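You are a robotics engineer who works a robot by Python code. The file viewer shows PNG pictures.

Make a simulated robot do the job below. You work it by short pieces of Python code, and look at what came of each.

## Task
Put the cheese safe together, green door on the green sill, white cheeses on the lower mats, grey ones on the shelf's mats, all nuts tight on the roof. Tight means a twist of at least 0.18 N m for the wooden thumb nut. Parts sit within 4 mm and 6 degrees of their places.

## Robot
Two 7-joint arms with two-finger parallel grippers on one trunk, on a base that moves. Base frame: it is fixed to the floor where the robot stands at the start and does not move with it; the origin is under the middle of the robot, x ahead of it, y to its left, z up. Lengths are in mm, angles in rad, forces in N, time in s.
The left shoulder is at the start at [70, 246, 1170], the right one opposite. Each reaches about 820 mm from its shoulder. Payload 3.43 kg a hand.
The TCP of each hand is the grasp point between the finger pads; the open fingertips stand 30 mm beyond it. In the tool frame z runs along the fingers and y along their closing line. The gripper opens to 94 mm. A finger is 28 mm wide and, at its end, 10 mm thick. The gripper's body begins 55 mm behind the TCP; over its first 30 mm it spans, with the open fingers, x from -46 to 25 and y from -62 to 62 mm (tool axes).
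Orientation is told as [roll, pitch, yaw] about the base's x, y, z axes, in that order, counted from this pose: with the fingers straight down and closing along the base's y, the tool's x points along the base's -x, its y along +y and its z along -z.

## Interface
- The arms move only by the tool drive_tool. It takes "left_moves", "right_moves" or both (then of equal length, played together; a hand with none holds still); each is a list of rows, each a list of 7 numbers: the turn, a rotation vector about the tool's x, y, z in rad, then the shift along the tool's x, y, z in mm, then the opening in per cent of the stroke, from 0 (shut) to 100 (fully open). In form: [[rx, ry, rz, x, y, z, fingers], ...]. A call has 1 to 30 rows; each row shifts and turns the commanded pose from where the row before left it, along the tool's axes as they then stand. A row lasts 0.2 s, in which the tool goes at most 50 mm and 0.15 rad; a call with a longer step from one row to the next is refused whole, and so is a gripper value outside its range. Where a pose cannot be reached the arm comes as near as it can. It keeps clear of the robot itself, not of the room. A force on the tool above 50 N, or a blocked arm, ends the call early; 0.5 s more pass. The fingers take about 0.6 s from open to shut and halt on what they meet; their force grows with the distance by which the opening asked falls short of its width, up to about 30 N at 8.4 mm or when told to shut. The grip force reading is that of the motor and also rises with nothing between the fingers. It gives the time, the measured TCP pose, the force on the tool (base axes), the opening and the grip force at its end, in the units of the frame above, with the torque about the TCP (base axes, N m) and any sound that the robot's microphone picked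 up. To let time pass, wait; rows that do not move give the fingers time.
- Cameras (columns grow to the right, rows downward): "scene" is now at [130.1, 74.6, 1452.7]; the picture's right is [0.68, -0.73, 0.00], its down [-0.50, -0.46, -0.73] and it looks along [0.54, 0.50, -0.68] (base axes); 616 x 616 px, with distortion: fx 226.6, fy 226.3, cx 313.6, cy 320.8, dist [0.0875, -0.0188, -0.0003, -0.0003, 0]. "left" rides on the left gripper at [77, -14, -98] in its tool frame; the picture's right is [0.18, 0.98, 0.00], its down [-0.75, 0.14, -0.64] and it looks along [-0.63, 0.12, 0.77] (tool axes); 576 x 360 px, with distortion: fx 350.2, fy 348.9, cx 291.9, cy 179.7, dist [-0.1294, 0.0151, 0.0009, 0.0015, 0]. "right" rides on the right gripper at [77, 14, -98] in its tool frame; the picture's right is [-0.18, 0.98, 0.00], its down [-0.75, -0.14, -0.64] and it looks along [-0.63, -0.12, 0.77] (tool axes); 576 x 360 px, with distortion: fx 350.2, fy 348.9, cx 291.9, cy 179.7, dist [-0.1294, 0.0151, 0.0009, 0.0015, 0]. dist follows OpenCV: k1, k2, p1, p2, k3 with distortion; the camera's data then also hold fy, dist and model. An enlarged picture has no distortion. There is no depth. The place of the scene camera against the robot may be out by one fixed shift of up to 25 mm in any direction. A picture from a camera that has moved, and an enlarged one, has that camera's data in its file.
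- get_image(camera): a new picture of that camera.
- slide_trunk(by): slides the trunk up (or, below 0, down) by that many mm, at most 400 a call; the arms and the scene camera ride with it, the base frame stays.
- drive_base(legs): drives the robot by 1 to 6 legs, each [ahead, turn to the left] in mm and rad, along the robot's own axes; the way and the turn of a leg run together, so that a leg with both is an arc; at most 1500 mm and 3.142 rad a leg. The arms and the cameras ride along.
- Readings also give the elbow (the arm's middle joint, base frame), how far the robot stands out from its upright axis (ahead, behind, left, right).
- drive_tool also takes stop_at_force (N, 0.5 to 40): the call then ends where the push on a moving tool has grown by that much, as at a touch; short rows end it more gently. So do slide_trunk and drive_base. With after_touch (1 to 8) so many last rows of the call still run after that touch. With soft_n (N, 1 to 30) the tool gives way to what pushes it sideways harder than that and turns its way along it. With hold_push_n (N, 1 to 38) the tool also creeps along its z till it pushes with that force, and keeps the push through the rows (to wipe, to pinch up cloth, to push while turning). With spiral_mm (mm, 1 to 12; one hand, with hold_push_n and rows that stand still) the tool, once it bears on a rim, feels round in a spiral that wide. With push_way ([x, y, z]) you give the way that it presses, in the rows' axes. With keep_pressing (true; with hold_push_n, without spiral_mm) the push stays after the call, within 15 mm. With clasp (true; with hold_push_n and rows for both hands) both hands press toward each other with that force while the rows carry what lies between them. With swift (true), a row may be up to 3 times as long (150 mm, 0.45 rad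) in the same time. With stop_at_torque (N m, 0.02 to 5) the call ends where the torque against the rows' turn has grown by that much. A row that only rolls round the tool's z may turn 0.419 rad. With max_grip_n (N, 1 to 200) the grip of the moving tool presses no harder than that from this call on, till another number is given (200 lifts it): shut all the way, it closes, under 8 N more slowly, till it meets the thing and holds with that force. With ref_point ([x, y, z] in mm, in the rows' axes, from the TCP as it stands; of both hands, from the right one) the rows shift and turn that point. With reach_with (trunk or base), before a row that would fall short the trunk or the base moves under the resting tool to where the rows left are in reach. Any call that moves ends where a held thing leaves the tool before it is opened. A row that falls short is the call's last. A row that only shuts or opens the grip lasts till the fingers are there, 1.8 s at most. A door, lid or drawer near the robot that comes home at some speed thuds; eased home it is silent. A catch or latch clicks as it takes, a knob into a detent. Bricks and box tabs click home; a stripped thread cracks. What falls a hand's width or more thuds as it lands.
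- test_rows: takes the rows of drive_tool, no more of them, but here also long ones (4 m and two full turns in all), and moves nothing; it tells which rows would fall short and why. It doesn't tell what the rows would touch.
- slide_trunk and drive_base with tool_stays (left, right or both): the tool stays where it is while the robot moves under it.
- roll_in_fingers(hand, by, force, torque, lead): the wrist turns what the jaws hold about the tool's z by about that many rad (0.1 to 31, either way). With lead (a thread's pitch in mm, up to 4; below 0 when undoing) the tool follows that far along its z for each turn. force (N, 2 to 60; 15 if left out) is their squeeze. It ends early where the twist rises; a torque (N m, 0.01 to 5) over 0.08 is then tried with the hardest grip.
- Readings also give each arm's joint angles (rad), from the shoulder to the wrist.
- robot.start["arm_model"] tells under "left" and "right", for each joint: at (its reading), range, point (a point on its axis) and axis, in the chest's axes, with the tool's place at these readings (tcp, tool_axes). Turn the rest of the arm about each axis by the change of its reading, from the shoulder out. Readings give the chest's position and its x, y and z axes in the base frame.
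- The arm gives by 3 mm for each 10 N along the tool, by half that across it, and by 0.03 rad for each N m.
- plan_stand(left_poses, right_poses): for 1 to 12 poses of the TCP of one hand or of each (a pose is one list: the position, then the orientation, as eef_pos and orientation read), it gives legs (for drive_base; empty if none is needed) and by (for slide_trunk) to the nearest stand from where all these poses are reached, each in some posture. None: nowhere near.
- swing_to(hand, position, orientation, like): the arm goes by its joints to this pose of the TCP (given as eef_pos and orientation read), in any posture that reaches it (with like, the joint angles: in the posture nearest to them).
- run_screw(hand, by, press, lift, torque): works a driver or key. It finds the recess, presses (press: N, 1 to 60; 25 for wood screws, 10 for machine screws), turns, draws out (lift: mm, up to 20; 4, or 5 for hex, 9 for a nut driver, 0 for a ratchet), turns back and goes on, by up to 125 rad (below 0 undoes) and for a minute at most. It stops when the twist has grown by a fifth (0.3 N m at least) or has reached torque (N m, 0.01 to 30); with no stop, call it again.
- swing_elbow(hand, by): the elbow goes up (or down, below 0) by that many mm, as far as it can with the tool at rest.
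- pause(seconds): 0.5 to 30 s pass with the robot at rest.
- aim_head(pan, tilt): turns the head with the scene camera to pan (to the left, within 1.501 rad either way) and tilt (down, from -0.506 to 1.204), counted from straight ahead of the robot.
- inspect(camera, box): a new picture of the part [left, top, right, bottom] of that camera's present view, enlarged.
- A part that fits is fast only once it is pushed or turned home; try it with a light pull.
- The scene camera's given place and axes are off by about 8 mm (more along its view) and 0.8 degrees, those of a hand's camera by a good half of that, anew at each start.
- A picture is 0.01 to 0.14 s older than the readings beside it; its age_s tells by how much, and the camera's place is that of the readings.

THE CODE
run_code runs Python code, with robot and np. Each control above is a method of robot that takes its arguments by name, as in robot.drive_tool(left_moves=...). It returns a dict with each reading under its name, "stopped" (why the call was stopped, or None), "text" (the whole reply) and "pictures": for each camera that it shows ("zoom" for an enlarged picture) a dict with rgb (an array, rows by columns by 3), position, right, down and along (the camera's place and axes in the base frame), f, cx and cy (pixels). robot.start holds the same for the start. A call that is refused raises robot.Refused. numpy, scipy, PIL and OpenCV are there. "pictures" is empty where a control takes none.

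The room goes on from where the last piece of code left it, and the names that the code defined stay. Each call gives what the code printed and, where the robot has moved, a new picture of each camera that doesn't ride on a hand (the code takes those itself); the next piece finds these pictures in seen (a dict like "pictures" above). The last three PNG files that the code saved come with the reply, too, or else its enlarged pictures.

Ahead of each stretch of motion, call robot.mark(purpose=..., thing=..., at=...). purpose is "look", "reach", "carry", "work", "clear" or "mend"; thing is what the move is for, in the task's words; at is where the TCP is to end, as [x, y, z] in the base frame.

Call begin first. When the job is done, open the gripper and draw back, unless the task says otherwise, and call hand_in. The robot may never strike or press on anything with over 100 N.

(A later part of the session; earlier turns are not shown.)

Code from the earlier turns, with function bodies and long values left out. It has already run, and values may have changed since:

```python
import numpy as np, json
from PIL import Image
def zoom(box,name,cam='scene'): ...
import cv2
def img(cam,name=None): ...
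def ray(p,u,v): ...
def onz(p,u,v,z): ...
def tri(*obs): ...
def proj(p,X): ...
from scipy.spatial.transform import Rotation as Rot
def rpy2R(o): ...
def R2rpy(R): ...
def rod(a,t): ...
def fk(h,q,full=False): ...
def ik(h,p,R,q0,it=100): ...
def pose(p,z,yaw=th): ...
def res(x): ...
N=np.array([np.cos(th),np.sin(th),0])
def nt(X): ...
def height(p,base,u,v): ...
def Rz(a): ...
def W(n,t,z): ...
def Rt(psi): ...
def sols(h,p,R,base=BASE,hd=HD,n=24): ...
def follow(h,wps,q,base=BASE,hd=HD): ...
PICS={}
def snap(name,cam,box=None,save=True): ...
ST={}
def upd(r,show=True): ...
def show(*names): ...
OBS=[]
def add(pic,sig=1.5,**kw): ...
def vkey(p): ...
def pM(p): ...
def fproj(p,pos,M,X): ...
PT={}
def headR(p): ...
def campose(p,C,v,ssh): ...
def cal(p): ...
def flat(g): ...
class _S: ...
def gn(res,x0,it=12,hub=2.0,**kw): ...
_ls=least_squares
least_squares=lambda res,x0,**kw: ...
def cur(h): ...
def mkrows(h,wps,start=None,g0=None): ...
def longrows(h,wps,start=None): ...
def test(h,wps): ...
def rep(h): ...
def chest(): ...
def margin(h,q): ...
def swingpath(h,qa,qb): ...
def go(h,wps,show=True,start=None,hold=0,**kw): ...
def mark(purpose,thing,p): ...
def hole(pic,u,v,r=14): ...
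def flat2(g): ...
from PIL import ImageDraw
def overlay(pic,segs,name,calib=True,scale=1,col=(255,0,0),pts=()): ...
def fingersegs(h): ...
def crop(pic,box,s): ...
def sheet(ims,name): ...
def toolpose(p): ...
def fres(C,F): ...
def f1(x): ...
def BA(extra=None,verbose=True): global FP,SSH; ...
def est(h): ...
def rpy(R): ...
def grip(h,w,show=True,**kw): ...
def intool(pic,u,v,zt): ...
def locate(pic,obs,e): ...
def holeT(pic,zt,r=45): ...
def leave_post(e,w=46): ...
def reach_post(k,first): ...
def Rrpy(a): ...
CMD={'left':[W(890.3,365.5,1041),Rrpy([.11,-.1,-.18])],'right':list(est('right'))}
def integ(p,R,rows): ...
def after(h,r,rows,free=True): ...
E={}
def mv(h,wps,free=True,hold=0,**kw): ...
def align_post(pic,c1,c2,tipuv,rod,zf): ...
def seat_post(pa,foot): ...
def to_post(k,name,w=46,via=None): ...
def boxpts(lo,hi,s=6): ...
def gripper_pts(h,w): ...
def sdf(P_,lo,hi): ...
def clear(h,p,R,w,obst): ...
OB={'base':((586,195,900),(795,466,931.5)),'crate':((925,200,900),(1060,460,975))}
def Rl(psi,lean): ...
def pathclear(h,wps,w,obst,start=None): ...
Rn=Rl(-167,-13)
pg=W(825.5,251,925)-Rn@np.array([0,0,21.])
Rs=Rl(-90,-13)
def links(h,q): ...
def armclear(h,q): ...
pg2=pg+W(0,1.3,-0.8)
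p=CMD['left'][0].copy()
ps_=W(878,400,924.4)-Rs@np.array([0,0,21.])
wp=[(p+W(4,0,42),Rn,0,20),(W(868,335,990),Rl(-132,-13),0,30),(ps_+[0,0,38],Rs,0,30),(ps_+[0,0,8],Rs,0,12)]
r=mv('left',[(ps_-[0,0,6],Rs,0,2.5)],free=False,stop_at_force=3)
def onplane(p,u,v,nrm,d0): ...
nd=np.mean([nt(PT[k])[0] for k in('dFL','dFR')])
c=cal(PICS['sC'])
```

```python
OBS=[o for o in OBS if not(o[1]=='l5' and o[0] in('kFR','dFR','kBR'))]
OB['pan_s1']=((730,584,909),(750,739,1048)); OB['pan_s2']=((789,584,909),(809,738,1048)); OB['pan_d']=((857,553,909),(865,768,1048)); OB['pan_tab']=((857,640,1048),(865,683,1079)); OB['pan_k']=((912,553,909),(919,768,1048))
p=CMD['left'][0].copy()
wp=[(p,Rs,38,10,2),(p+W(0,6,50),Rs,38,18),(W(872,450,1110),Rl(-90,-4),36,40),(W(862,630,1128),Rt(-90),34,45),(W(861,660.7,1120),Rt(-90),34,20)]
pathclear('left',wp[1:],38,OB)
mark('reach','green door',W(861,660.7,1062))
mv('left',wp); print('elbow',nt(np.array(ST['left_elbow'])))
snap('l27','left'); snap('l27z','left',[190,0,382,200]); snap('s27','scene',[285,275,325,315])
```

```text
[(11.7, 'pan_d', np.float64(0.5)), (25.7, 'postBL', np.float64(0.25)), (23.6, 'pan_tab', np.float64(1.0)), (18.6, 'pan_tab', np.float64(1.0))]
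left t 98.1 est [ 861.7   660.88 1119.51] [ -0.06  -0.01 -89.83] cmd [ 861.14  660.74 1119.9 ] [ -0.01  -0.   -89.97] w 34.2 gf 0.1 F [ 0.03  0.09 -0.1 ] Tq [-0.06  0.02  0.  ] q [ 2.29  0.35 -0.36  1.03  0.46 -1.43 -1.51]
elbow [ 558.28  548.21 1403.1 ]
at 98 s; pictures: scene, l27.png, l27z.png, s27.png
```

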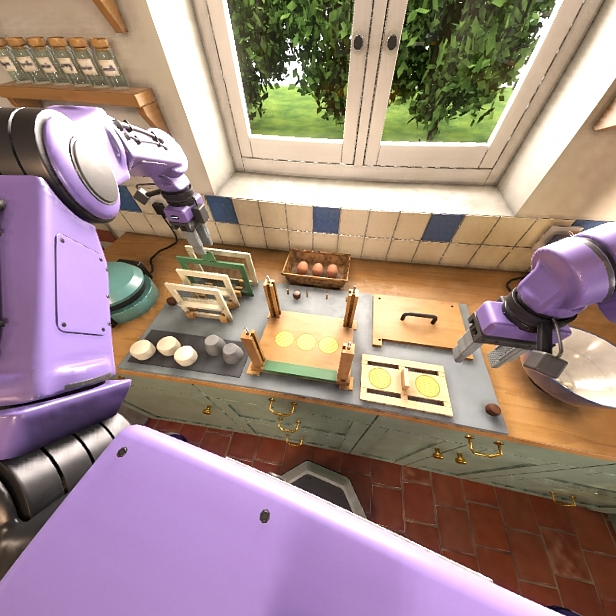

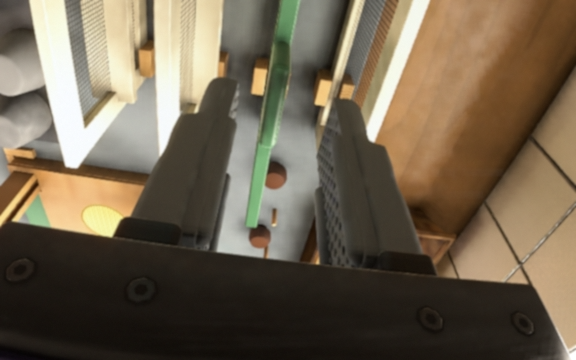

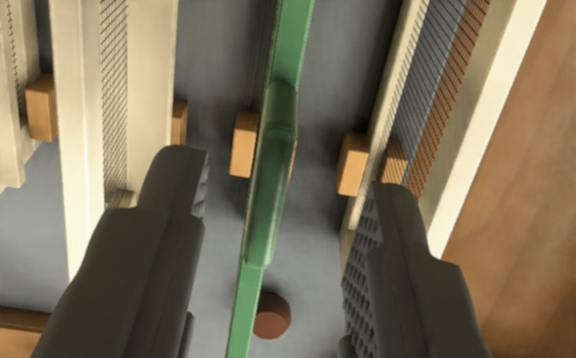

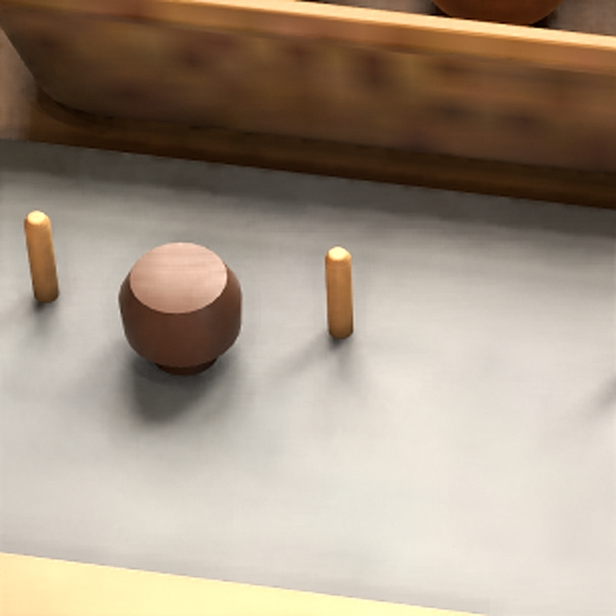

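```python
c=cal(PICS['s27']); PT['n2b']=onz(c,178.5,277.5,933.8); print('nut2 now',nt(PT['n2b']))
snap('l27y','left',[205,170,305,250])
c=cal(PICS['l27z'])
print([nt(onz(c,*uv,1048)) for uv in [(283,0),(315,0),(241,265),(262,270),(227,357),(246,357)]])
print('tab',[nt(onz(c,*uv,1078)) for uv in [(282,128),(257,266)]],[nt(onz(c,*uv,1048)) for uv in [(284,81)]])
print('back',[nt(onz(c,*uv,1048)) for uv in [(514,0),(546,0)]], 's2',[nt(onz(c,*uv,1048)) for uv in [(50,0),(82,0),(69,283)]])
```

```text
nut2 now [878.26 399.94 933.8 ]
[array([ 855.25,  697.09, 1048.  ]), array([ 862.8 ,  698.57, 1048.  ]), array([ 855.42,  618.7 , 1048.  ]), array([ 862.39,  618.07, 1048.  ]), array([ 855.72,  577.17, 1048.  ]), array([ 862.57,  578.51, 1048.  ])]
tab [array([ 859.05,  677.96, 1078.  ]), array([ 859.09,  640.05, 1078.  ])] [array([ 858.83,  678.46, 1048.  ])]
back [array([ 909.81,  707.8 , 1048.  ]), array([ 917.37,  709.29, 1048.  ])] s2 [array([ 800.22,  686.29, 1048.  ]), array([ 807.78,  687.77, 1048.  ]), array([ 800.43,  600.59, 1048.  ])]
at 98 s; pictures: l27y.png
```

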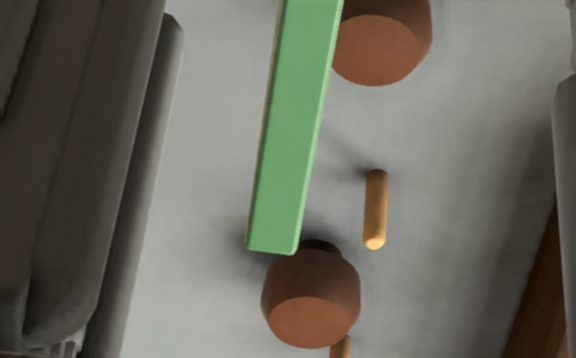

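```python
c=cal(PICS['l27y']); print('end',[nt(onz(c,*uv,1048)) for uv in [(247,249),(296,255)]],'nut2',nt(onz(c,309,322,933.8)),'nut3',nt(onz(c,374,50,933.8)))
print(nt(toolpose(PICS['l27y'])[0]))
pg=W(859.0,660.0,1062)
mv('left',[(pg+[0,0,35],Rt(-90),30,20),(pg,Rt(-90),26,18)])
snap('l28','left',save=False)
grip('left',0); E['left']=est('left'); print(nt(E['left'][0]),rpy(E['left'][1]))
snap('l29','left'); snap('s29','scene',[165,205,265,305])
```

```text
end [array([ 855.72,  552.  , 1048.  ]), array([ 863.22,  552.1 , 1048.  ])] nut2 [877.69 398.96 933.8 ] nut3 [879.5  498.65 933.8 ]
[ 861.9   660.69 1118.62]
left t 99.4 est [ 859.57  661.02 1061.71] [ -0.17   0.04 -89.75] cmd [ 859.11  660.2  1061.94] [ -0.03   0.01 -89.95] w 26.1 gf 0.0 F [-0.66 -0.1  -0.8 ] Tq [-0.02  0.02 -0.01] q [ 2.2   0.37 -0.34  1.07  0.42 -1.28 -1.57]
left t 99.9 ntz [ 859.07  659.76 1063.3 ] rpy deg [ -0.11   0.06 -89.85] w 11.6 gf 30.0 F [0.73 1.23 0.4 ] Tq [-0.06  0.04  0.  ] q [ 2.2   0.37 -0.34  1.07  0.42 -1.28 -1.57] stop: None
[ 858.62  659.32 1062.21] [ -0.11   0.12 -89.8 ]
at 100 s; pictures: scene, l29.png, s29.png
```

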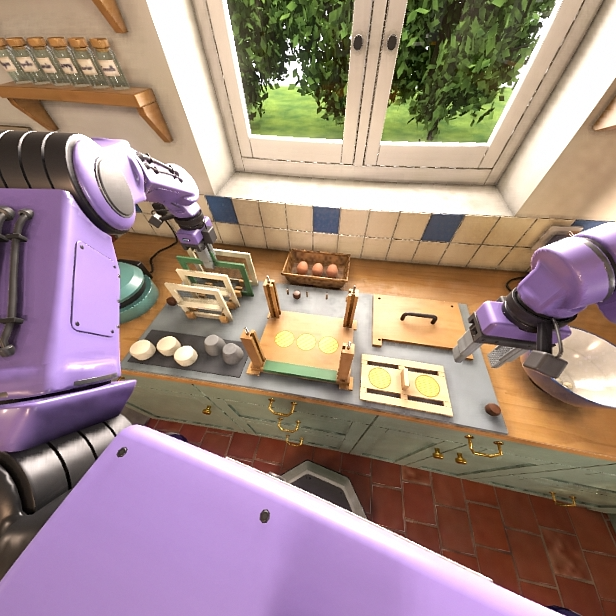

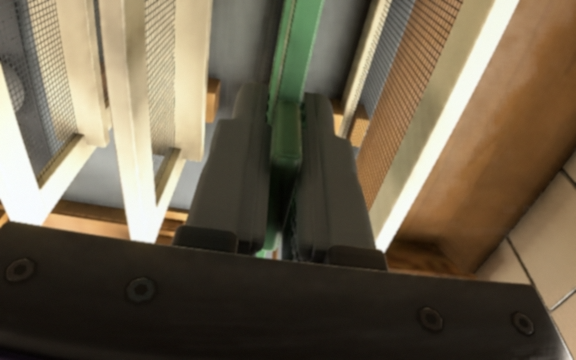

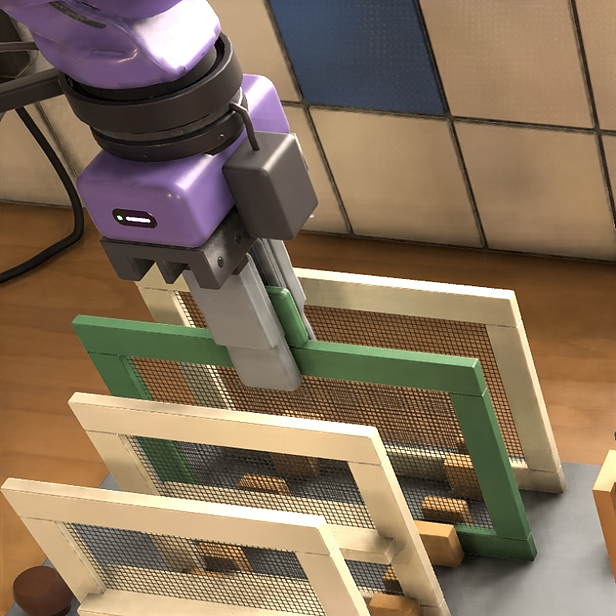

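```python
p=CMD['left'][0].copy()
wp=[(p+[0,0,40],Rt(-90),0,20),(W(850,655,1215),Rt(-90),0,40),(W(800,590,1266),Rt(-90),0,45),(W(625,350,1266),Rt(-90),0,45),(W(606,330.8,1240),Rt(-90),0,20)]
r=test('left',[(w[0],w[1]) for w in wp]+[(W(606,330.8,1085),Rt(-90)),(W(606,330.8,1150),Rt(-90)),(W(590,650,1150),Rt(-90)),(W(590,680,950),Rt(-90))])
def simq(h,wps,q=None):
    q=np.array(ST[h+'_joint angles']) if q is None else q; B,H=chest(); p,R=CMD[h]
    for w in wps:
        p1,R1=np.array(w[0],float),w[1]; rv=Rot.from_matrix(R.T@R1).as_rotvec(); worst=0
        for s in np.linspace(0,1,11)[1:]:
            q,e1,e2=ik(h,Rz(-H)@(p+(p1-p)*s-B),Rz(-H)@R@Rot.from_rotvec(rv*s).as_matrix(),q); worst=max(worst,e1)
        p,R=p1,R1; print(round(worst,1),q,'elbow',links(h,q)[3].round(),armclear(h,q))
    return q
simq('left',wp)
```

```text
every row is in reach
0.0 [ 2.27  0.36 -0.35  1.07  0.43 -1.36 -1.54] elbow [ 560.  551. 1400.] ('pan_tab', 213)
0.0 [ 2.44  0.33 -0.37  0.99  0.5  -1.66 -1.4 ] elbow [ 533.  548. 1437.] ('rodFL', 313)
0.0 [ 2.7   0.16 -0.37  1.31  0.51 -1.64 -1.32] elbow [ 476.  510. 1494.] ('rodFL', 320)
67.9 [ 2.94 -0.37 -0.1   1.7   0.92 -1.72 -1.03] elbow [ 390.  362. 1508.] ('rodFL', 320)
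75.3 [ 2.94 -0.37  0.01  1.77  0.86 -1.6  -1.  ] elbow [ 389.  359. 1507.] ('rodFL', 320)
at 100 s; pictures: scene
```

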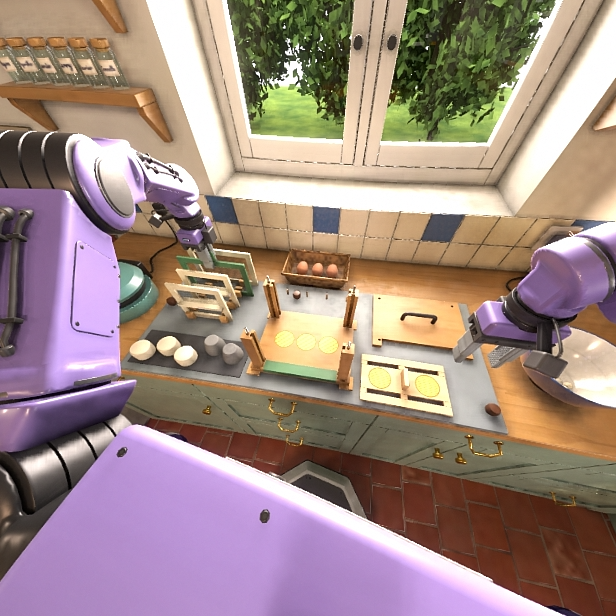

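```python
mark('carry','green door',W(606,330.8,1085))
wp=wp[:-1]+[(W(607,332,1262),Rt(-90),0,20),(W(605.9,330.8,1234),Rt(-90),0,14)]
mv('left',wp); print('elbow',nt(np.array(ST['left_elbow'])))
snap('s30','scene',[225,270,375,420]); snap('l30','left')
```

```text
left t 106.2 est [ 603.96  332.38 1232.92] [ -0.13   0.08 -89.89] cmd [ 605.51  331.12 1233.78] [ -0.03   0.01 -89.98] w 11.6 gf 29.8 F [-0.19 -0.57 -0.9 ] Tq [-0.   -0.01 -0.02] q [ 2.58  0.8   1.06  2.11 -0.29 -1.82  0.27]
elbow [ 475.53  644.45 1425.4 ]
at 106 s; pictures: scene, s30.png, l30.png
```

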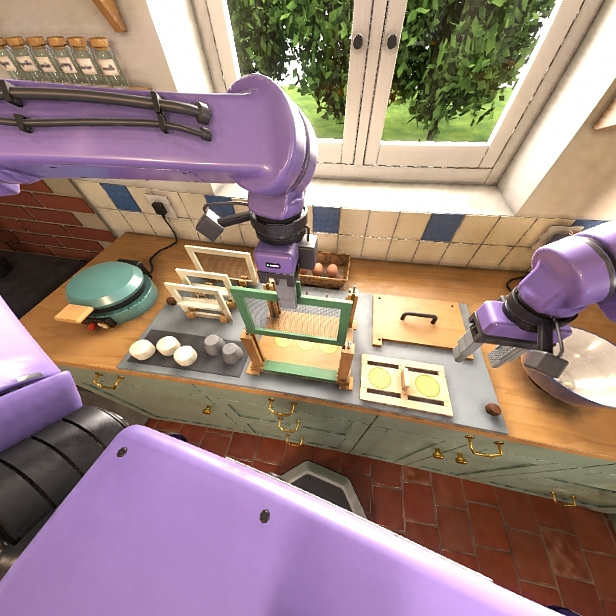

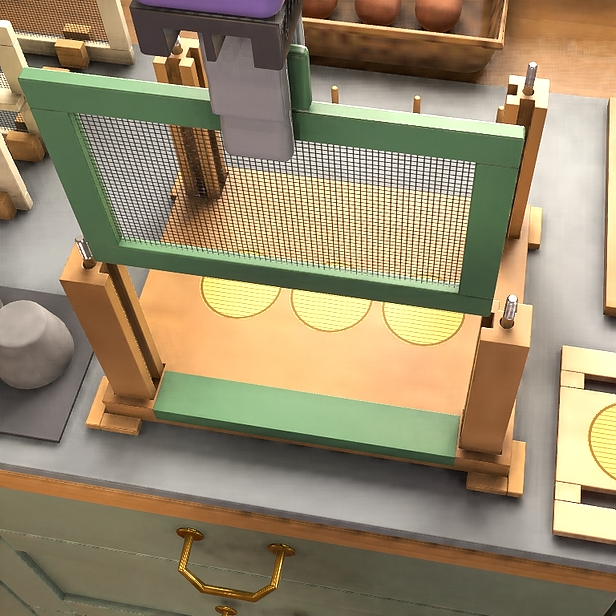

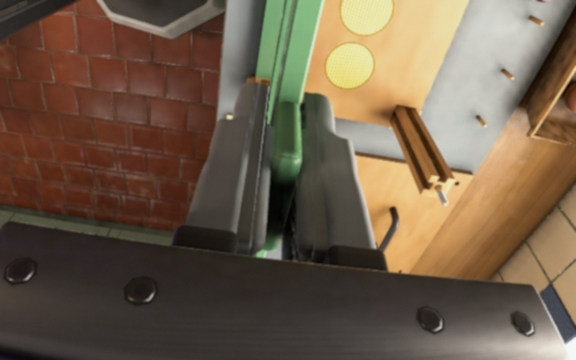

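```python
snap('s30a','scene',[236,318,266,348]); snap('s30b','scene',[332,330,362,360])
snap('s30c','scene',[222,278,262,318],save=False); snap('s30d','scene',[322,290,362,330],save=False)
sheet([Image.fromarray(PICS[k]['rgb']) for k in('s30c','s30d')],'s30cd')
```

```text
at 106 s; pictures: s30a.png, s30b.png, s30cd.png
```

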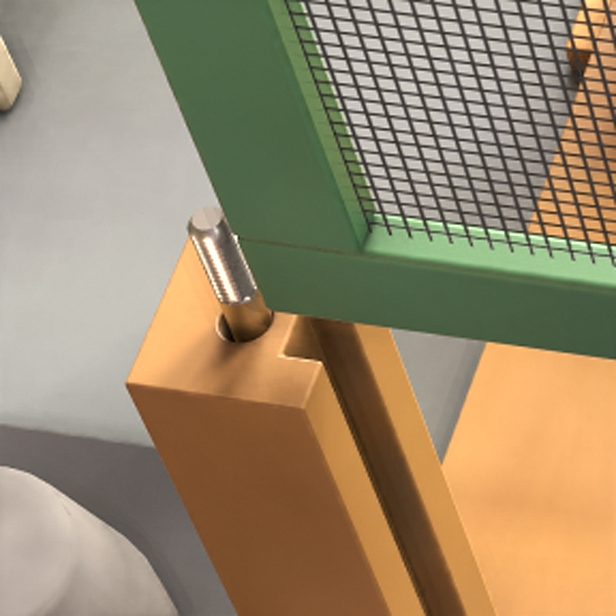

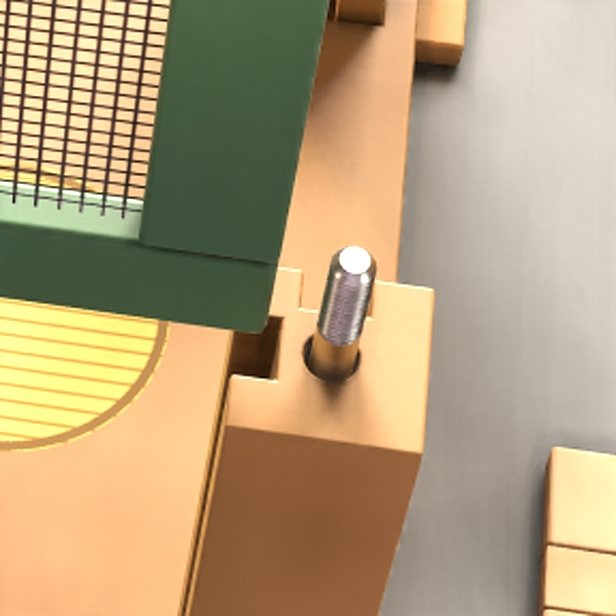

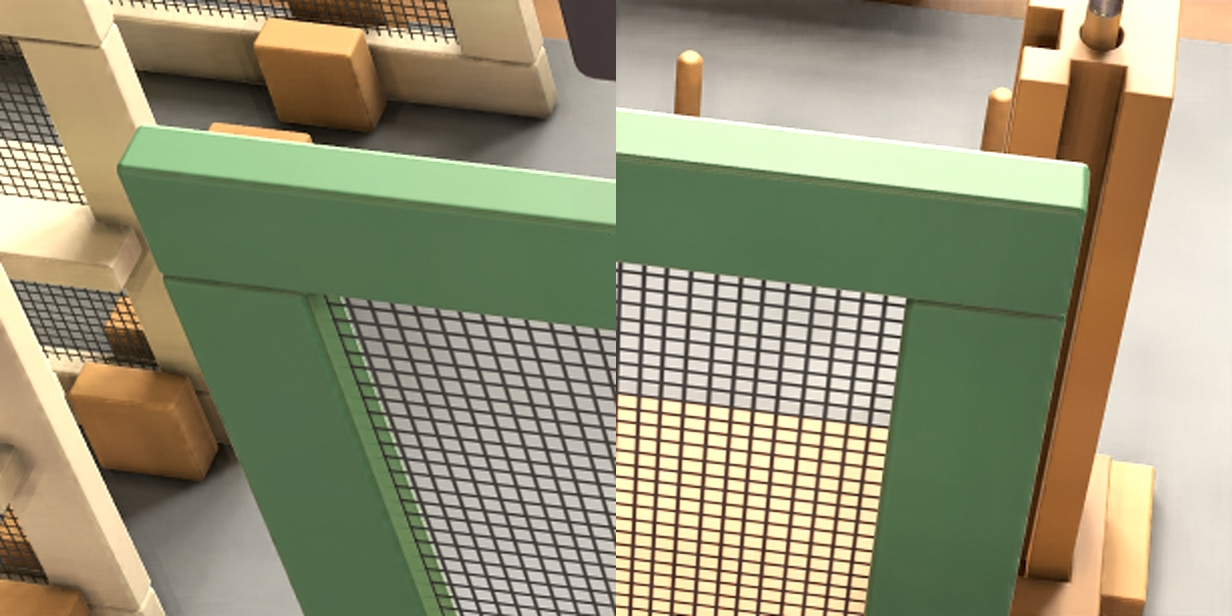

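```python
ca,cb=cal(PICS['s30a']),cal(PICS['s30b'])
print('tips',nt(onz(ca,205,219,1095.3)),nt(onz(cb,355,260,1095.3)))
for z in(1071.5,1072.5):
    print('grooves',nt(onz(ca,283,357,z)),nt(onz(ca,321,362,z)),nt(onz(cb,276,379,z)),nt(onz(cb,283,318,z)),'post corners',nt(onz(ca,126,383,z)),nt(onz(cb,421,452,z)))
for z in(1079,1080,1081,1082):
    a,b=nt(onz(ca,273,312,z)),nt(onz(cb,263,334,z)); print(z,a,b,a[1]-b[1])
cc,cd=cal(PICS['s30c']),cal(PICS['s30d'])
for z in(1218,1219,1220):
    a,b=nt(onz(cc,118,168,z)),nt(onz(cd,1086-616,210,z)); print(z,a,b,a[1]-b[1],nt(onz(cc,137,127,z)),nt(onz(cd,1089-616,166,z)))
```

```text
tips [ 605.94  445.4  1095.3 ] [ 606.73  214.66 1095.3 ]
grooves [ 600.43  438.22 1071.5 ] [ 600.52  432.74 1071.5 ] [ 601.63  221.85 1071.5 ] [ 611.13  221.75 1071.5 ] post corners [ 592.74  458.2  1071.5 ] [ 593.88  202.2  1071.5 ]
grooves [ 599.85  437.77 1072.5 ] [ 599.93  432.31 1072.5 ] [ 601.04  221.9  1072.5 ] [ 610.52  221.8  1072.5 ] post corners [ 592.18  457.7  1072.5 ] [ 593.31  202.3  1072.5 ]
1079 [ 602.87  438.7  1079.  ] [ 603.69  224.52 1079.  ] 214.1794879377651
1080 [ 602.26  438.25 1080.  ] [ 603.09  224.57 1080.  ] 213.67662009159324
1081 [ 601.66  437.79 1081.  ] [ 602.48  224.62 1081.  ] 213.17375224542138
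1082 [ 601.06  437.33 1082.  ] [ 601.88  224.66 1082.  ] 212.67088439924945
1218 [ 603.63  440.12 1218.  ] [ 604.96  224.8  1218.  ] 215.31950021436106 [ 610.28  440.51 1218.  ] [ 611.44  224.92 1218.  ]
1219 [ 602.74  439.44 1219.  ] [ 604.06  224.87 1219.  ] 214.56903854312526 [ 609.36  439.83 1219.  ] [ 610.51  224.99 1219.  ]
1220 [ 601.84  438.76 1220.  ] [ 603.16  224.94 1220.  ] 213.81857687188946 [ 608.44  439.15 1220.  ] [ 609.59  225.06 1220.  ]
at 106 s; pictures: none, as the robot has not moved
```

```python
p=CMD['left'][0]+W(-0.6,-1.5,0); Rd=CMD['left'][1].copy()
mark('work','green door',[p[0],p[1],1085])
r=mv('left',[(p+[0,0,-3],Rd,0,1.5),(p+[0,0,-26],Rd,0,4)],free=False,stop_at_force=5)
snap('s31a','scene',[236,318,266,348],save=False); snap('s31b','scene',[332,330,362,360],save=False)
sheet([Image.fromarray(PICS[k]['rgb']) for k in('s31a','s31b')],'s31')
```

```text
left t 108.7 est [ 603.93  329.66 1208.48] [ -0.14   0.07 -89.79] cmd [ 604.91  329.62 1207.78] [ -0.03   0.01 -89.98] w 11.6 gf 29.8 F [-0.44 -1.33 -0.1 ] Tq [-0.01  0.01 -0.01] q [ 2.55  0.81  1.04  2.15 -0.37 -1.75  0.26]
at 109 s; pictures: scene, s31.png
```

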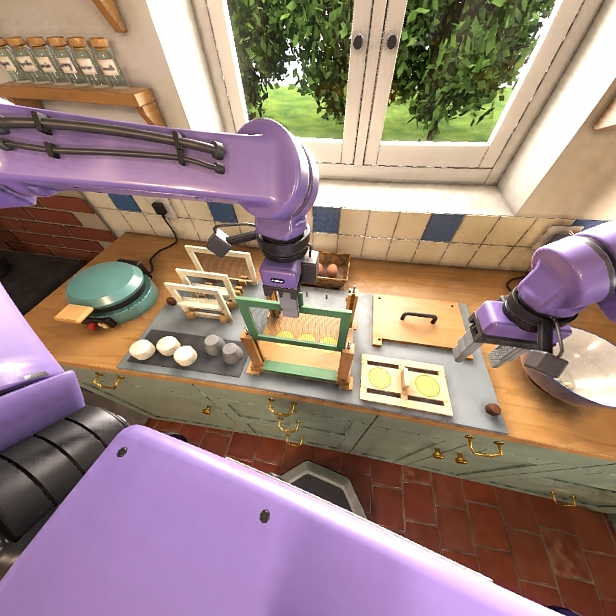

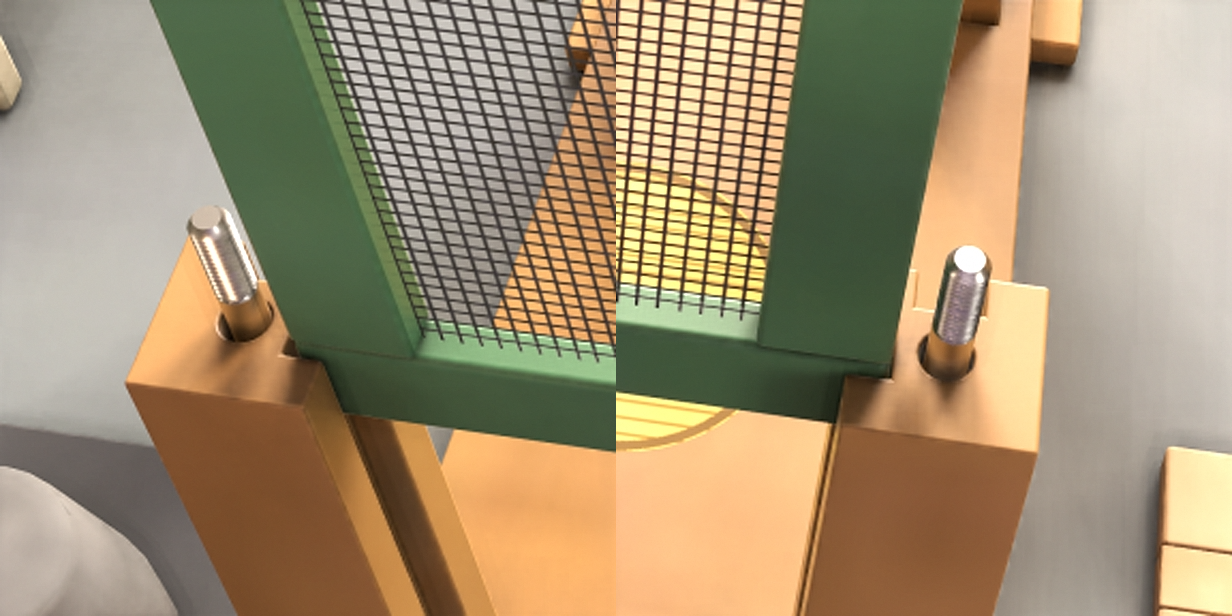

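```python
p=CMD['left'][0]+W(0.4,0.5,0)
r=mv('left',[([p[0],p[1],1098],Rd,0,14)],free=False)
r=mv('left',[([p[0],p[1],1078],Rd,0,3)],free=False,stop_at_force=7)
snap('s32','scene',[235,300,365,400])
```

```text
left t 110.8 est [ 604.41  331.09 1098.92] [ -0.16   0.03 -89.82] cmd [ 605.31  330.12 1098.  ] [ -0.03   0.01 -89.98] w 11.6 gf 29.6 F [-0.28 -0.22  0.  ] Tq [-0.03  0.01  0.  ] q [ 2.32  0.82  0.96  2.27 -0.76 -1.5   0.26]
left t 112.9 est [ 605.47  330.91 1084.62] [ -0.19   0.21 -89.9 ] cmd [ 605.31  330.12 1084.57] [ -0.03   0.01 -89.98] w 11.6 gf 30.4 F [ 1.04 -0.98  1.3 ] Tq [ 0.02 -0.09 -0.04] q [ 2.29  0.81  0.94  2.27 -0.81 -1.46  0.26]
   ["stopped in row 7 (left hand): the force on the tool changed by as much as was asked; the commanded pose now lies on the row's line, as far along as the tool got"]
at 113 s; pictures: scene, s32.png
```

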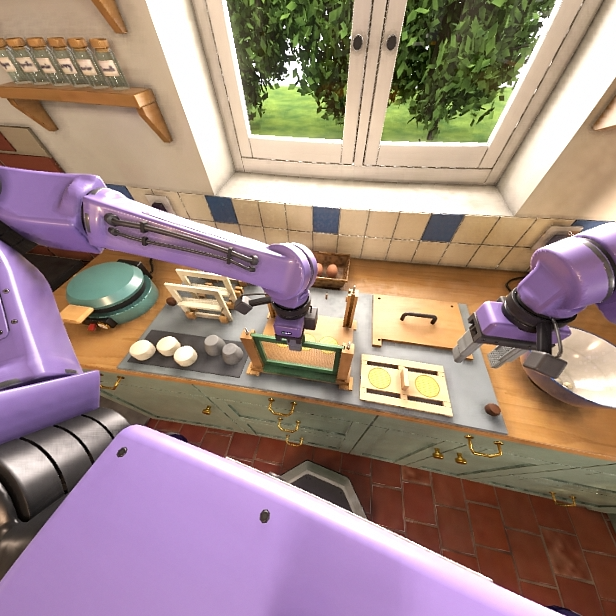

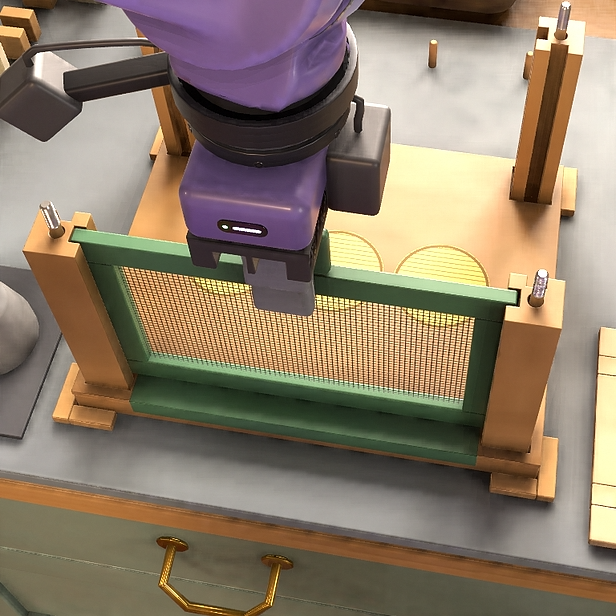

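```python
from scipy.spatial import ConvexHull
def blob(pic,u,v,thr):
    g=cv2.GaussianBlur(PICS[pic]['rgb'].astype(np.float32),(0,0),0.7); m=thr(g).astype(np.uint8)
    m=cv2.morphologyEx(m,cv2.MORPH_OPEN,np.ones((5,5),np.uint8)); n,lab=cv2.connectedComponents(m); mm=(lab==lab[v,u]).astype(np.uint8)
    c=max(cv2.findContours(mm,cv2.RETR_EXTERNAL,cv2.CHAIN_APPROX_NONE)[0],key=len)[:,0,:].astype(float); return c
def revol(c,prof):
    a=np.linspace(0,2*np.pi,48,endpoint=False)
    return np.concatenate([W(c[0],c[1],0)+np.stack([r*np.cos(a),r*np.sin(a),z+0*a],1) for r,z in prof])
def hulld(uv,pts):
    h=ConvexHull(uv); return (pts@h.equations[:,:2].T+h.equations[:,2]).max(1)
ZS=913.3
print([nt(PT[k]) for k in('slFL','slBR')])
def wprof(R,Re,H): return [(Re+(R-Re)*(1-s*s),ZS+H*(s+1)/2) for s in np.linspace(-1,1,7)]
wt=lambda g:(g[...,0]>165)&(g[...,0]-g[...,2]>12)
wl=lambda g:(g[...,0]>112)&(g[...,0]-g[...,2]>22)
seen_w={'w1':[('d2rz1',313,88,wt)],'w2':[('d2rz1',371,173,wt),('lA',200,185,wl)],'w3':[('d2rz1',462,201,wt),('lA',317,150,wl),('sF',125,305,wt)]}
seen_w['w1']+=[('d1rz',338,275,wt)]
CO={k:[(p,blob(p,u,v,t)) for p,u,v,t in v_] for k,v_ in seen_w.items()}
for k in CO: print(k,[(p,len(c),np.ptp(c,axis=0)) for p,c in CO[k]])
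def rw(x):
    r=[]
    for i,k in enumerate(('w1','w2','w3')):
        G=revol(x[3+2*i:5+2*i],wprof(*x[:3]))
        for p,c in CO[k]:
            if np.ptp(c[:,0])<125: r.append(hulld(proj(cal(PICS[p]),G),c[::6]))
    return np.concatenate(r)
s=_ls(rw,[24,21,32,590,655,612,712,592,765],loss='soft_l1',f_scale=1.5); print(s.x,np.sqrt(np.mean(s.fun**2)))
CH={k:s.x[3+2*i:5+2*i] for i,k in enumerate(('w1','w2','w3'))}; WP=s.x[:3]
for k,a,b in [('g1',('sF',489,303),('d1rz',134,232)),('g2',('sF',408,265),('d1rz',205,297))]:
    X,e_=tri((cal(PICS[a[0]]),*a[1:]),(cal(PICS[b[0]]),*b[1:])); print(k,nt(X),e_); CH[k]=nt(X)[:2]
X,e_=tri((cal(PICS['sF']),408,265),(cal(PICS['d2rz1']),180,93)); print(nt(X),e_)
def circ(c,r,z,n=24):
    a=np.linspace(0,2*np.pi,n+1); P_=W(c[0],c[1],z)+np.stack([r*np.cos(a),r*np.sin(a),0*a],1); return list(zip(P_[:-1],P_[1:]))
S=[]
for k in('w1','w2','w3'):
    for r_,z in wprof(*WP)[::3]: S+=circ(CH[k],r_,z)
for k in('g1','g2'): S+=circ(CH[k],16,nt(X)[2])+circ(CH[k],25,ZS+10)
overlay('sF',S,'o1',scale=2)
```

```text
[array([559.67, 808.97, 913.09]), array([669.24, 490.87, 913.13])]
w1 [('d2rz1', 261, array([77., 93.])), ('d1rz', 2267, array([533., 357.]))]
w2 [('d2rz1', 224, array([74., 78.])), ('lA', 291, array([101., 107.]))]
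w3 [('d2rz1', 220, array([73., 79.])), ('lA', 311, array([101., 112.])), ('sF', 816, array([176., 217.]))]
[ 24.83  18.92  43.47 590.26 652.12 613.27 712.35 589.95 773.85] 3.5656971499841528
g1 [623.25 530.88 952.84] [0.2, 0.2]
g2 [638.38 589.66 957.76] [0.8, 0.8]
[635.19 587.97 961.66] [1.3, 1.3]
at 113 s; pictures: o1.png
```

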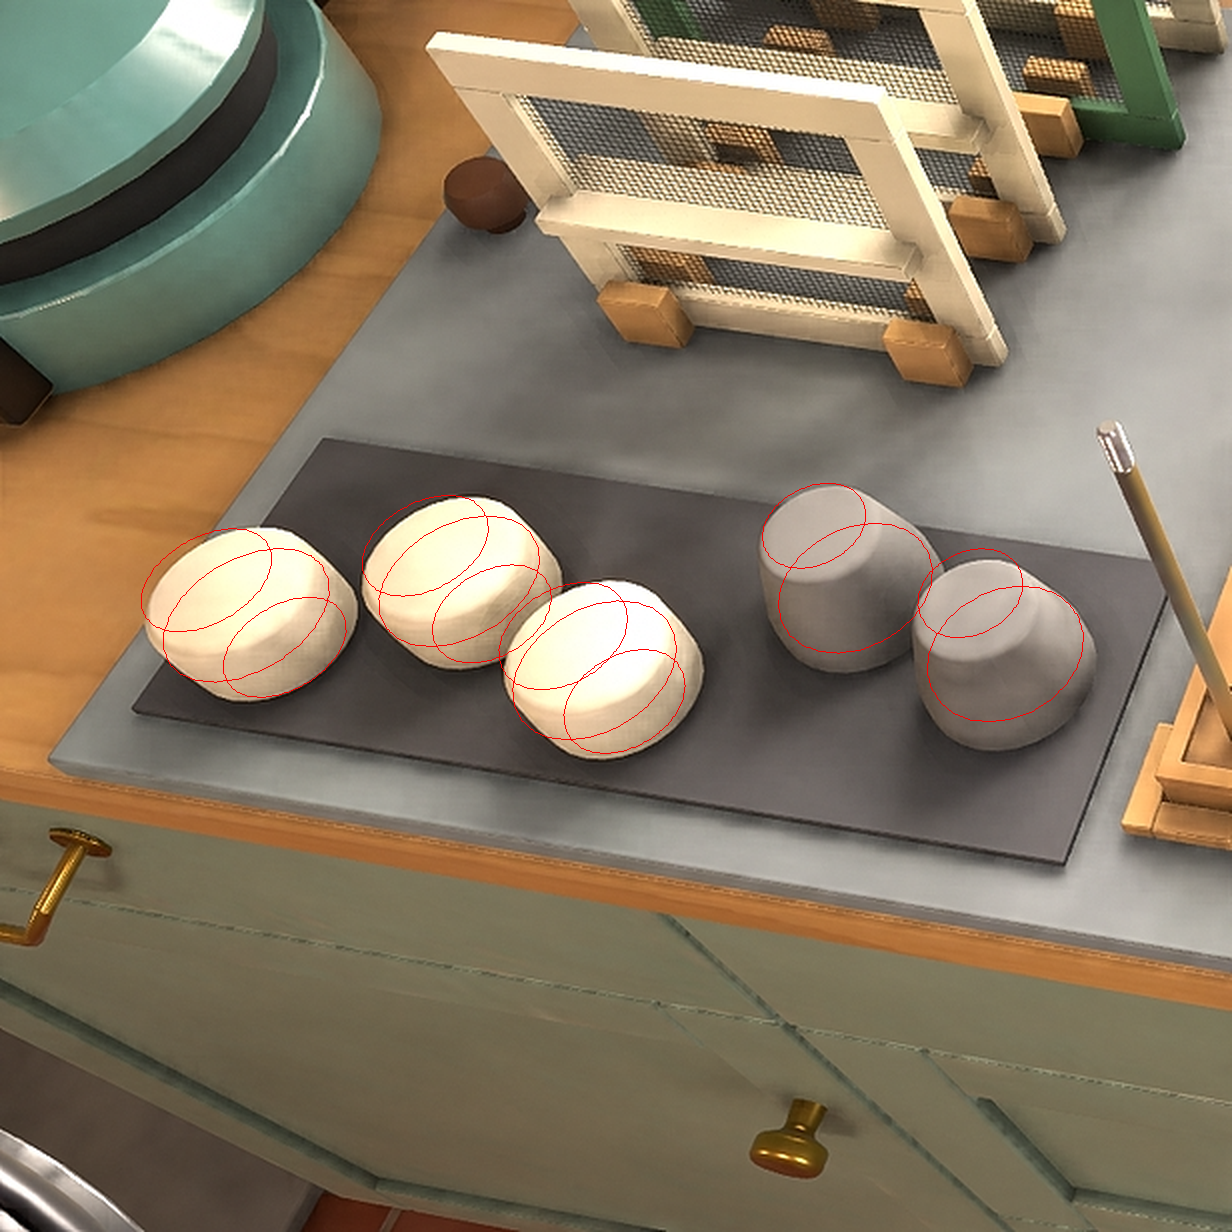

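```python
h2=lambda L:(np.array(L,float)+.5)/2-.5
SIL={'w3':[('sF',h2([(147,612),(160,580),(190,548),(225,530),(262,526),(300,537),(335,565),(357,605),(350,640),(320,675),(280,696),(245,700),(205,688),(170,662),(150,635)])),
 ('d2rz1',[(425,203),(430,178),(445,163),(465,159),(485,168),(498,195),(496,222),(480,238),(460,242),(437,232)]),('lA',[(265,160),(270,125),(290,100),(320,92),(350,102),(368,130),(368,165),(352,195),(318,205),(283,193)])],
'w2':[('sF',h2([(362,580),(375,548),(410,513),(450,497),(485,497),(520,513),(550,548),(562,580),(470,668),(440,665),(400,645),(372,615)])),
 ('d2rz1',[(333,175),(340,148),(355,133),(375,129),(397,138),(409,165),(405,195),(390,210),(368,216),(346,207)]),('lA',[(147,190),(152,160),(170,137),(200,127),(230,134),(250,160),(253,190),(240,222),(205,237),(170,226)])],
'w1':[('sF',h2([(505,670),(515,635),(545,602),(585,582),(620,580),(660,597),(690,630),(704,665),(695,705),(660,740),(610,758),(570,750),(530,722),(508,695)])),
 ('d2rz1',[(273,90),(283,55),(300,42),(318,39),(340,48),(355,80),(350,112),(335,130),(315,135),(292,126),(277,107)]),('d1rz',[(295,265),(302,237),(320,224),(342,222),(368,231),(381,255),(380,285),(365,305),(337,313),(308,300)])],
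'g2':[('sF',h2([(760,545),(775,510),(805,490),(840,485),(875,497),(915,535),(942,570),(880,662),(840,672),(800,660),(770,625),(760,585)])),
 ('d2rz1',[(148,85),(153,55),(170,35),(195,29),(222,40),(238,68),(237,95),(220,117),(187,129),(160,118)]),('d1rz',[(166,265),(175,235),(195,215),(220,212),(245,222),(256,250),(250,275),(238,303),(208,318),(180,308)])],
'g1':[('sF',h2([(913,620),(925,590),(955,567),(995,560),(1025,570),(1070,605),(1095,650),(1088,695),(1050,733),(1000,749),(955,738),(922,705),(913,665)])),
 ('d1rz',[(94,195),(98,168),(115,150),(140,145),(170,152),(189,175),(190,198),(170,237),(140,257),(110,245),(98,222)])]}
def prof3(x,z0=ZS): return [(x[0],z0),(x[1],z0+x[4]*.2),(x[2],z0+x[4]*.8),(x[3],z0+x[4])]
PROF={}
for grp,x0 in((('w1','w2','w3'),[23,25,25,23,32]),(('g1','g2'),[26,27,21,17,42])):
    def rw(x):
        r=[(x[:5]-x0)/4]
        for i,k in enumerate(grp):
            G=revol(x[5+2*i:7+2*i],prof3(x))
            for p,c in SIL[k]: r.append(hulld(proj(cal(PICS[p]),G),np.array(c,float)))
        return np.concatenate(r)
    s=_ls(rw,np.r_[x0,np.concatenate([CH[k] for k in grp])]); print(s.x,np.sqrt(np.mean(s.fun**2)))
    for i,k in enumerate(grp): CH[k]=s.x[5+2*i:7+2*i]; PROF[k[0]]=s.x[:5]
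S=[]
for k in CH:
    for r_,z in prof3(PROF[k[0]]): S+=circ(CH[k],r_,z)
overlay('sF',S,'o1',scale=1)
# mats: circle fits in the stored close view
c=cal(PICS['sA'])
for nm,pp in [('m1',[(164,305),(267,303),(222,261),(209,347)]),('m2',[(276,320),(378,321),(333,277),(323,364)]),('m3',[(390,336),(493,338),(444,292),(441,381)])]:
    for z in(931.6,932.6):
        X=np.array([nt(onz(c,*uv,z)) for uv in pp]); print(nm,z,(X[2,0]+X[3,0])/2,(X[0,1]+X[1,1])/2,X[2,0]-X[3,0],X[0,1]-X[1,1])
```

```text
[ 21.76  25.29  25.73  23.93  33.46 592.03 651.33 613.9  712.95 591.68 774.47] 1.0551331267847228
[ 26.1   27.58  21.92  18.7   43.94 619.34 529.39 637.33 590.01] 1.1332925395191304
m1 931.6 691.222146442537 396.54029721526797 58.55484627190731 58.66580747791147
m1 932.6 690.6238919533776 396.2769274102591 58.45314149926628 58.5639099751217
m2 931.6 691.1154422393228 330.6100772383939 58.30581321644695 57.90605137267016
m2 932.6 690.5173730862614 330.46122260095603 58.20454099297797 57.80547350142018
m3 931.6 691.5397397839901 264.35340240424966 58.37995778620757 57.87307971390982
m3 932.6 690.9409336622906 264.31962995861994 58.27855677994626 57.77255911161842
at 113 s; pictures: o1.png
```

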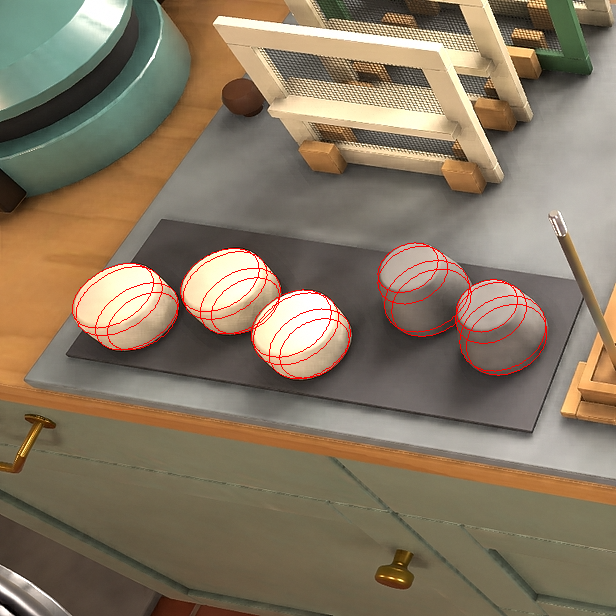

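```python
del OB['pan_d'],OB['pan_tab']
OB['pan_door']=((602,223,931),(610,438,1072)); OB['pan_dtab']=((601,309,1071),(611,352,1102))
OB['waffle']=((600,880,900),(900,1150,1030))
p=CMD['left'][0].copy(); c_=CH['w1']
wp=[(p,Rt(-90),30,10,1),(p+[0,0,62],Rt(-90),40,25),(W(598,560,1140),Rt(-90),66,48),(W(c_[0],c_[1],1050),Rt(-90),74,40),(W(c_[0],c_[1],995),Rt(-90),74,25)]
pathclear('left',wp[1:],40,OB); r=test('left',[(w[0],w[1]) for w in wp[1:]]+[(W(c_[0],c_[1],947),Rt(-90))]); assert 'every row' in r['text']
mark('reach','white cheese',W(c_[0],c_[1],947))
mv('left',wp); print('elbow',nt(np.array(ST['left_elbow'])),armclear('left',np.array(ST['left_joint angles'])))
from scipy.ndimage import map_coordinates
def fit_revol(pic,c0,prof,name=None,rng_=10,sign=1):
    P_=PICS[pic]; c=cal(P_); g=cv2.GaussianBlur(P_['rgb'].astype(np.float32),(0,0),1.0); c0=np.array(c0,float); Hh,Ww=g.shape[:2]
    for it,rg in enumerate((rng_,rng_*.6,rng_*.4)):
        uv=proj(c,revol(c0,prof)); hv=uv[ConvexHull(uv).vertices]; hv=np.r_[hv,hv[:1]]
        s_=np.r_[0,np.cumsum(np.linalg.norm(np.diff(hv,axis=0),axis=1))]; ss=np.linspace(0,s_[-1],72,endpoint=False)
        q=np.stack([np.interp(ss,s_,hv[:,0]),np.interp(ss,s_,hv[:,1])],1); tg=np.roll(q,-1,0)-np.roll(q,1,0); nr=np.stack([tg[:,1],-tg[:,0]],1); nr/=np.linalg.norm(nr,axis=1)[:,None]
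        if ((q-q.mean(0))*nr).sum()<0: nr=-nr
        ds=np.arange(-rg,rg+.01,.25); pts_=[]
        for a,b in zip(q,nr):
            L=a+ds[:,None]*b
            if L.min()<1 or L[:,0].max()>Ww-2 or L[:,1].max()>Hh-2: continue
            v=np.stack([map_coordinates(g[...,k],[L[:,1],L[:,0]],order=1) for k in range(3)],1); d=np.gradient(v,axis=0)
            sc=-d.sum(1) if sign==1 else np.linalg.norm(d,axis=1)
            j=sc.argmax()
            if 0<j<len(ds)-1: pts_.append(L[j])
        pts_=np.array(pts_)
        s=_ls(lambda x:hulld(proj(c,revol(x,prof)),pts_),c0,loss='cauchy',f_scale=1.0,diff_step=1e-5); c0=s.x
    if name:
        im=Image.fromarray(P_['rgb']).resize((Ww*2,Hh*2),Image.BICUBIC); d=ImageDraw.Draw(im); uv=proj(c,revol(c0,prof)); hv=uv[ConvexHull(uv).vertices]
        d.polygon([tuple((x+.5)*2-.5) for x in hv],outline=(255,0,0))
        for x in pts_: d.ellipse([*((x+.5)*2-2),*((x+.5)*2+1)],fill=(0,255,0))
        im.save(name+'.png')
    return c0,np.median(np.abs(s.fun)),len(pts_)
snap('l33','left',save=False); print(fit_revol('l33',c_,prof3(PROF['w']),'o1'),c_)
```

```text
[(14.3, 'pan_dtab', np.float64(0.12)), (19.2, 'pan_dtab', np.float64(0.12)), (95.0, 'pan_s1', np.float64(1.0)), (76.0, 'pan_s1', np.float64(1.0))]
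every row is in reach
left t 116.8 est [594.36 652.99 994.33] [  0.02   0.02 -90.02] cmd [592.5  651.66 994.87] [  0.   0. -90.] w 73.6 gf 0.0 F [0.85 0.35 0.1 ] Tq [-0.01  0.03  0.  ] q [ 2.47  2.25  0.75  2.24 -1.14 -2.35 -0.39]
elbow [ 276.64  727.05 1104.7 ] ('pan_s1', 194)
(array([591.66, 649.49]), np.float64(0.6905019272580262), 72) [592.03 651.33]
at 117 s; pictures: scene, o1.png
```

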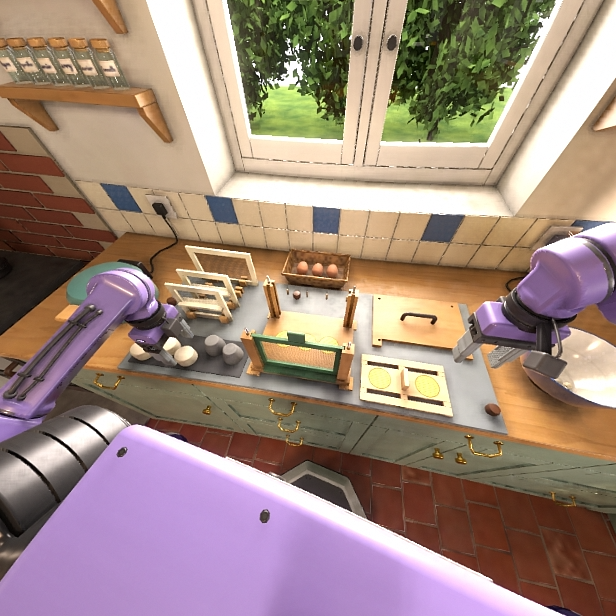

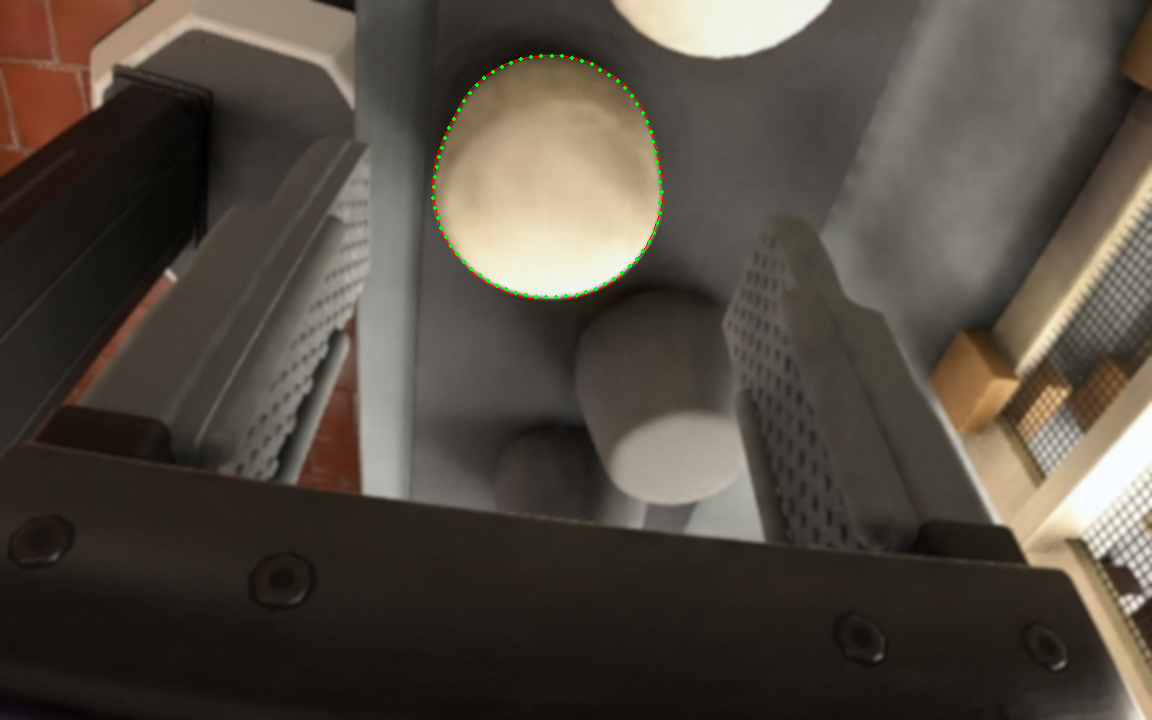

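```python
tp=nt(toolpose(PICS['l33'])[0]); print(tp,np.array([591.66,649.49])-tp[:2])
sv=CMD['left']; CMD['left']=[W(605.3,330.1,1084.6),Rt(-90)]
simq('left',wp[1:],np.array([2.29,.81,.94,2.27,-.81,-1.46,.26])); CMD['left']=sv
MT={'m1':(691,396.4),'m2':(691,330.4),'m3':(691,264.4)}
def carry_wp(c_,m,g=0):
    return [(W(c_[0],c_[1],985),Rt(-90),g,20),(W(655,565,1062),Rt(-90),g,40),(W(690,480,1062),Rt(-90),g,40),(W(m[0],m[1]+8,1058),Rt(-90),g,40),(W(m[0],m[1],1030),Rt(-90),g,20),(W(m[0],m[1],980),Rt(-90),g,20)]
print(); simq('left',[(W(c_[0],c_[1],947),Rt(-90))]+carry_wp(c_,MT['m3']))
pathclear('left',carry_wp(c_,MT['m3'])+[(W(*MT['m3'],966),Rt(-90))],66,OB,(W(c_[0],c_[1],947),Rt(-90)))
```

```text
[594.89 651.87 993.06] [-3.23 -2.38]
0.0 [ 2.42  0.83  1.    2.23 -0.6  -1.6   0.25] elbow [ 506.  645. 1400.] ('pan_dtab', 235)
0.0 [ 2.65  1.82  0.86  2.35 -0.42 -2.59  0.29] elbow [ 363.  759. 1197.] ('rodFL', 259)
0.0 [ 2.63  2.25  0.81  2.26 -0.68 -2.83  0.02] elbow [ 297.  721. 1094.] ('pan_s1', 236)
0.0 [ 2.71  2.46  0.67  2.24 -0.95 -2.83 -0.13] elbow [ 288.  681. 1046.] ('pan_s1', 194)

0.0 [ 2.54  2.37  0.62  2.19 -1.36 -2.28 -0.52] elbow [ 266.  701. 1074.] ('pan_s1', 164)
0.0 [ 2.48  2.28  0.72  2.23 -1.18 -2.34 -0.42] elbow [ 272.  719. 1098.] ('pan_s1', 188)
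0.0 [ 2.71  1.7   0.49  2.18 -0.94 -2.07 -0.16] elbow [ 383.  759. 1217.] ('rodFL', 201)
0.0 [ 2.5   1.13  0.54  2.09 -0.89 -1.51 -0.24] elbow [ 465.  712. 1343.] ('rodFL', 179)
0.0 [ 2.21  0.46  0.85  1.87 -0.73 -1.27  0.01] elbow [ 565.  548. 1394.] ('pan_dtab', 170)
0.0 [ 2.15  0.42  0.84  1.85 -0.79 -1.21  0.02] elbow [ 575.  535. 1381.] ('pan_dtab', 149)
0.0 [ 2.05  0.39  0.8   1.82 -0.9  -1.11  0.02] elbow [ 589.  524. 1357.] ('pan_dtab', 114)
[(76.0, 'pan_s1', np.float64(0.12)), (25.8, 'pan_s1', np.float64(1.0)), (22.6, 'postFL', np.float64(1.0)), (21.3, 'pan_dtab', np.float64(0.88)), (16.8, 'postFR', np.float64(1.0)), (10.0, 'postFR', np.float64(0.25)), (4.5, 'base', np.float64(1.0))]
at 117 s; pictures: none, as the robot has not moved
```

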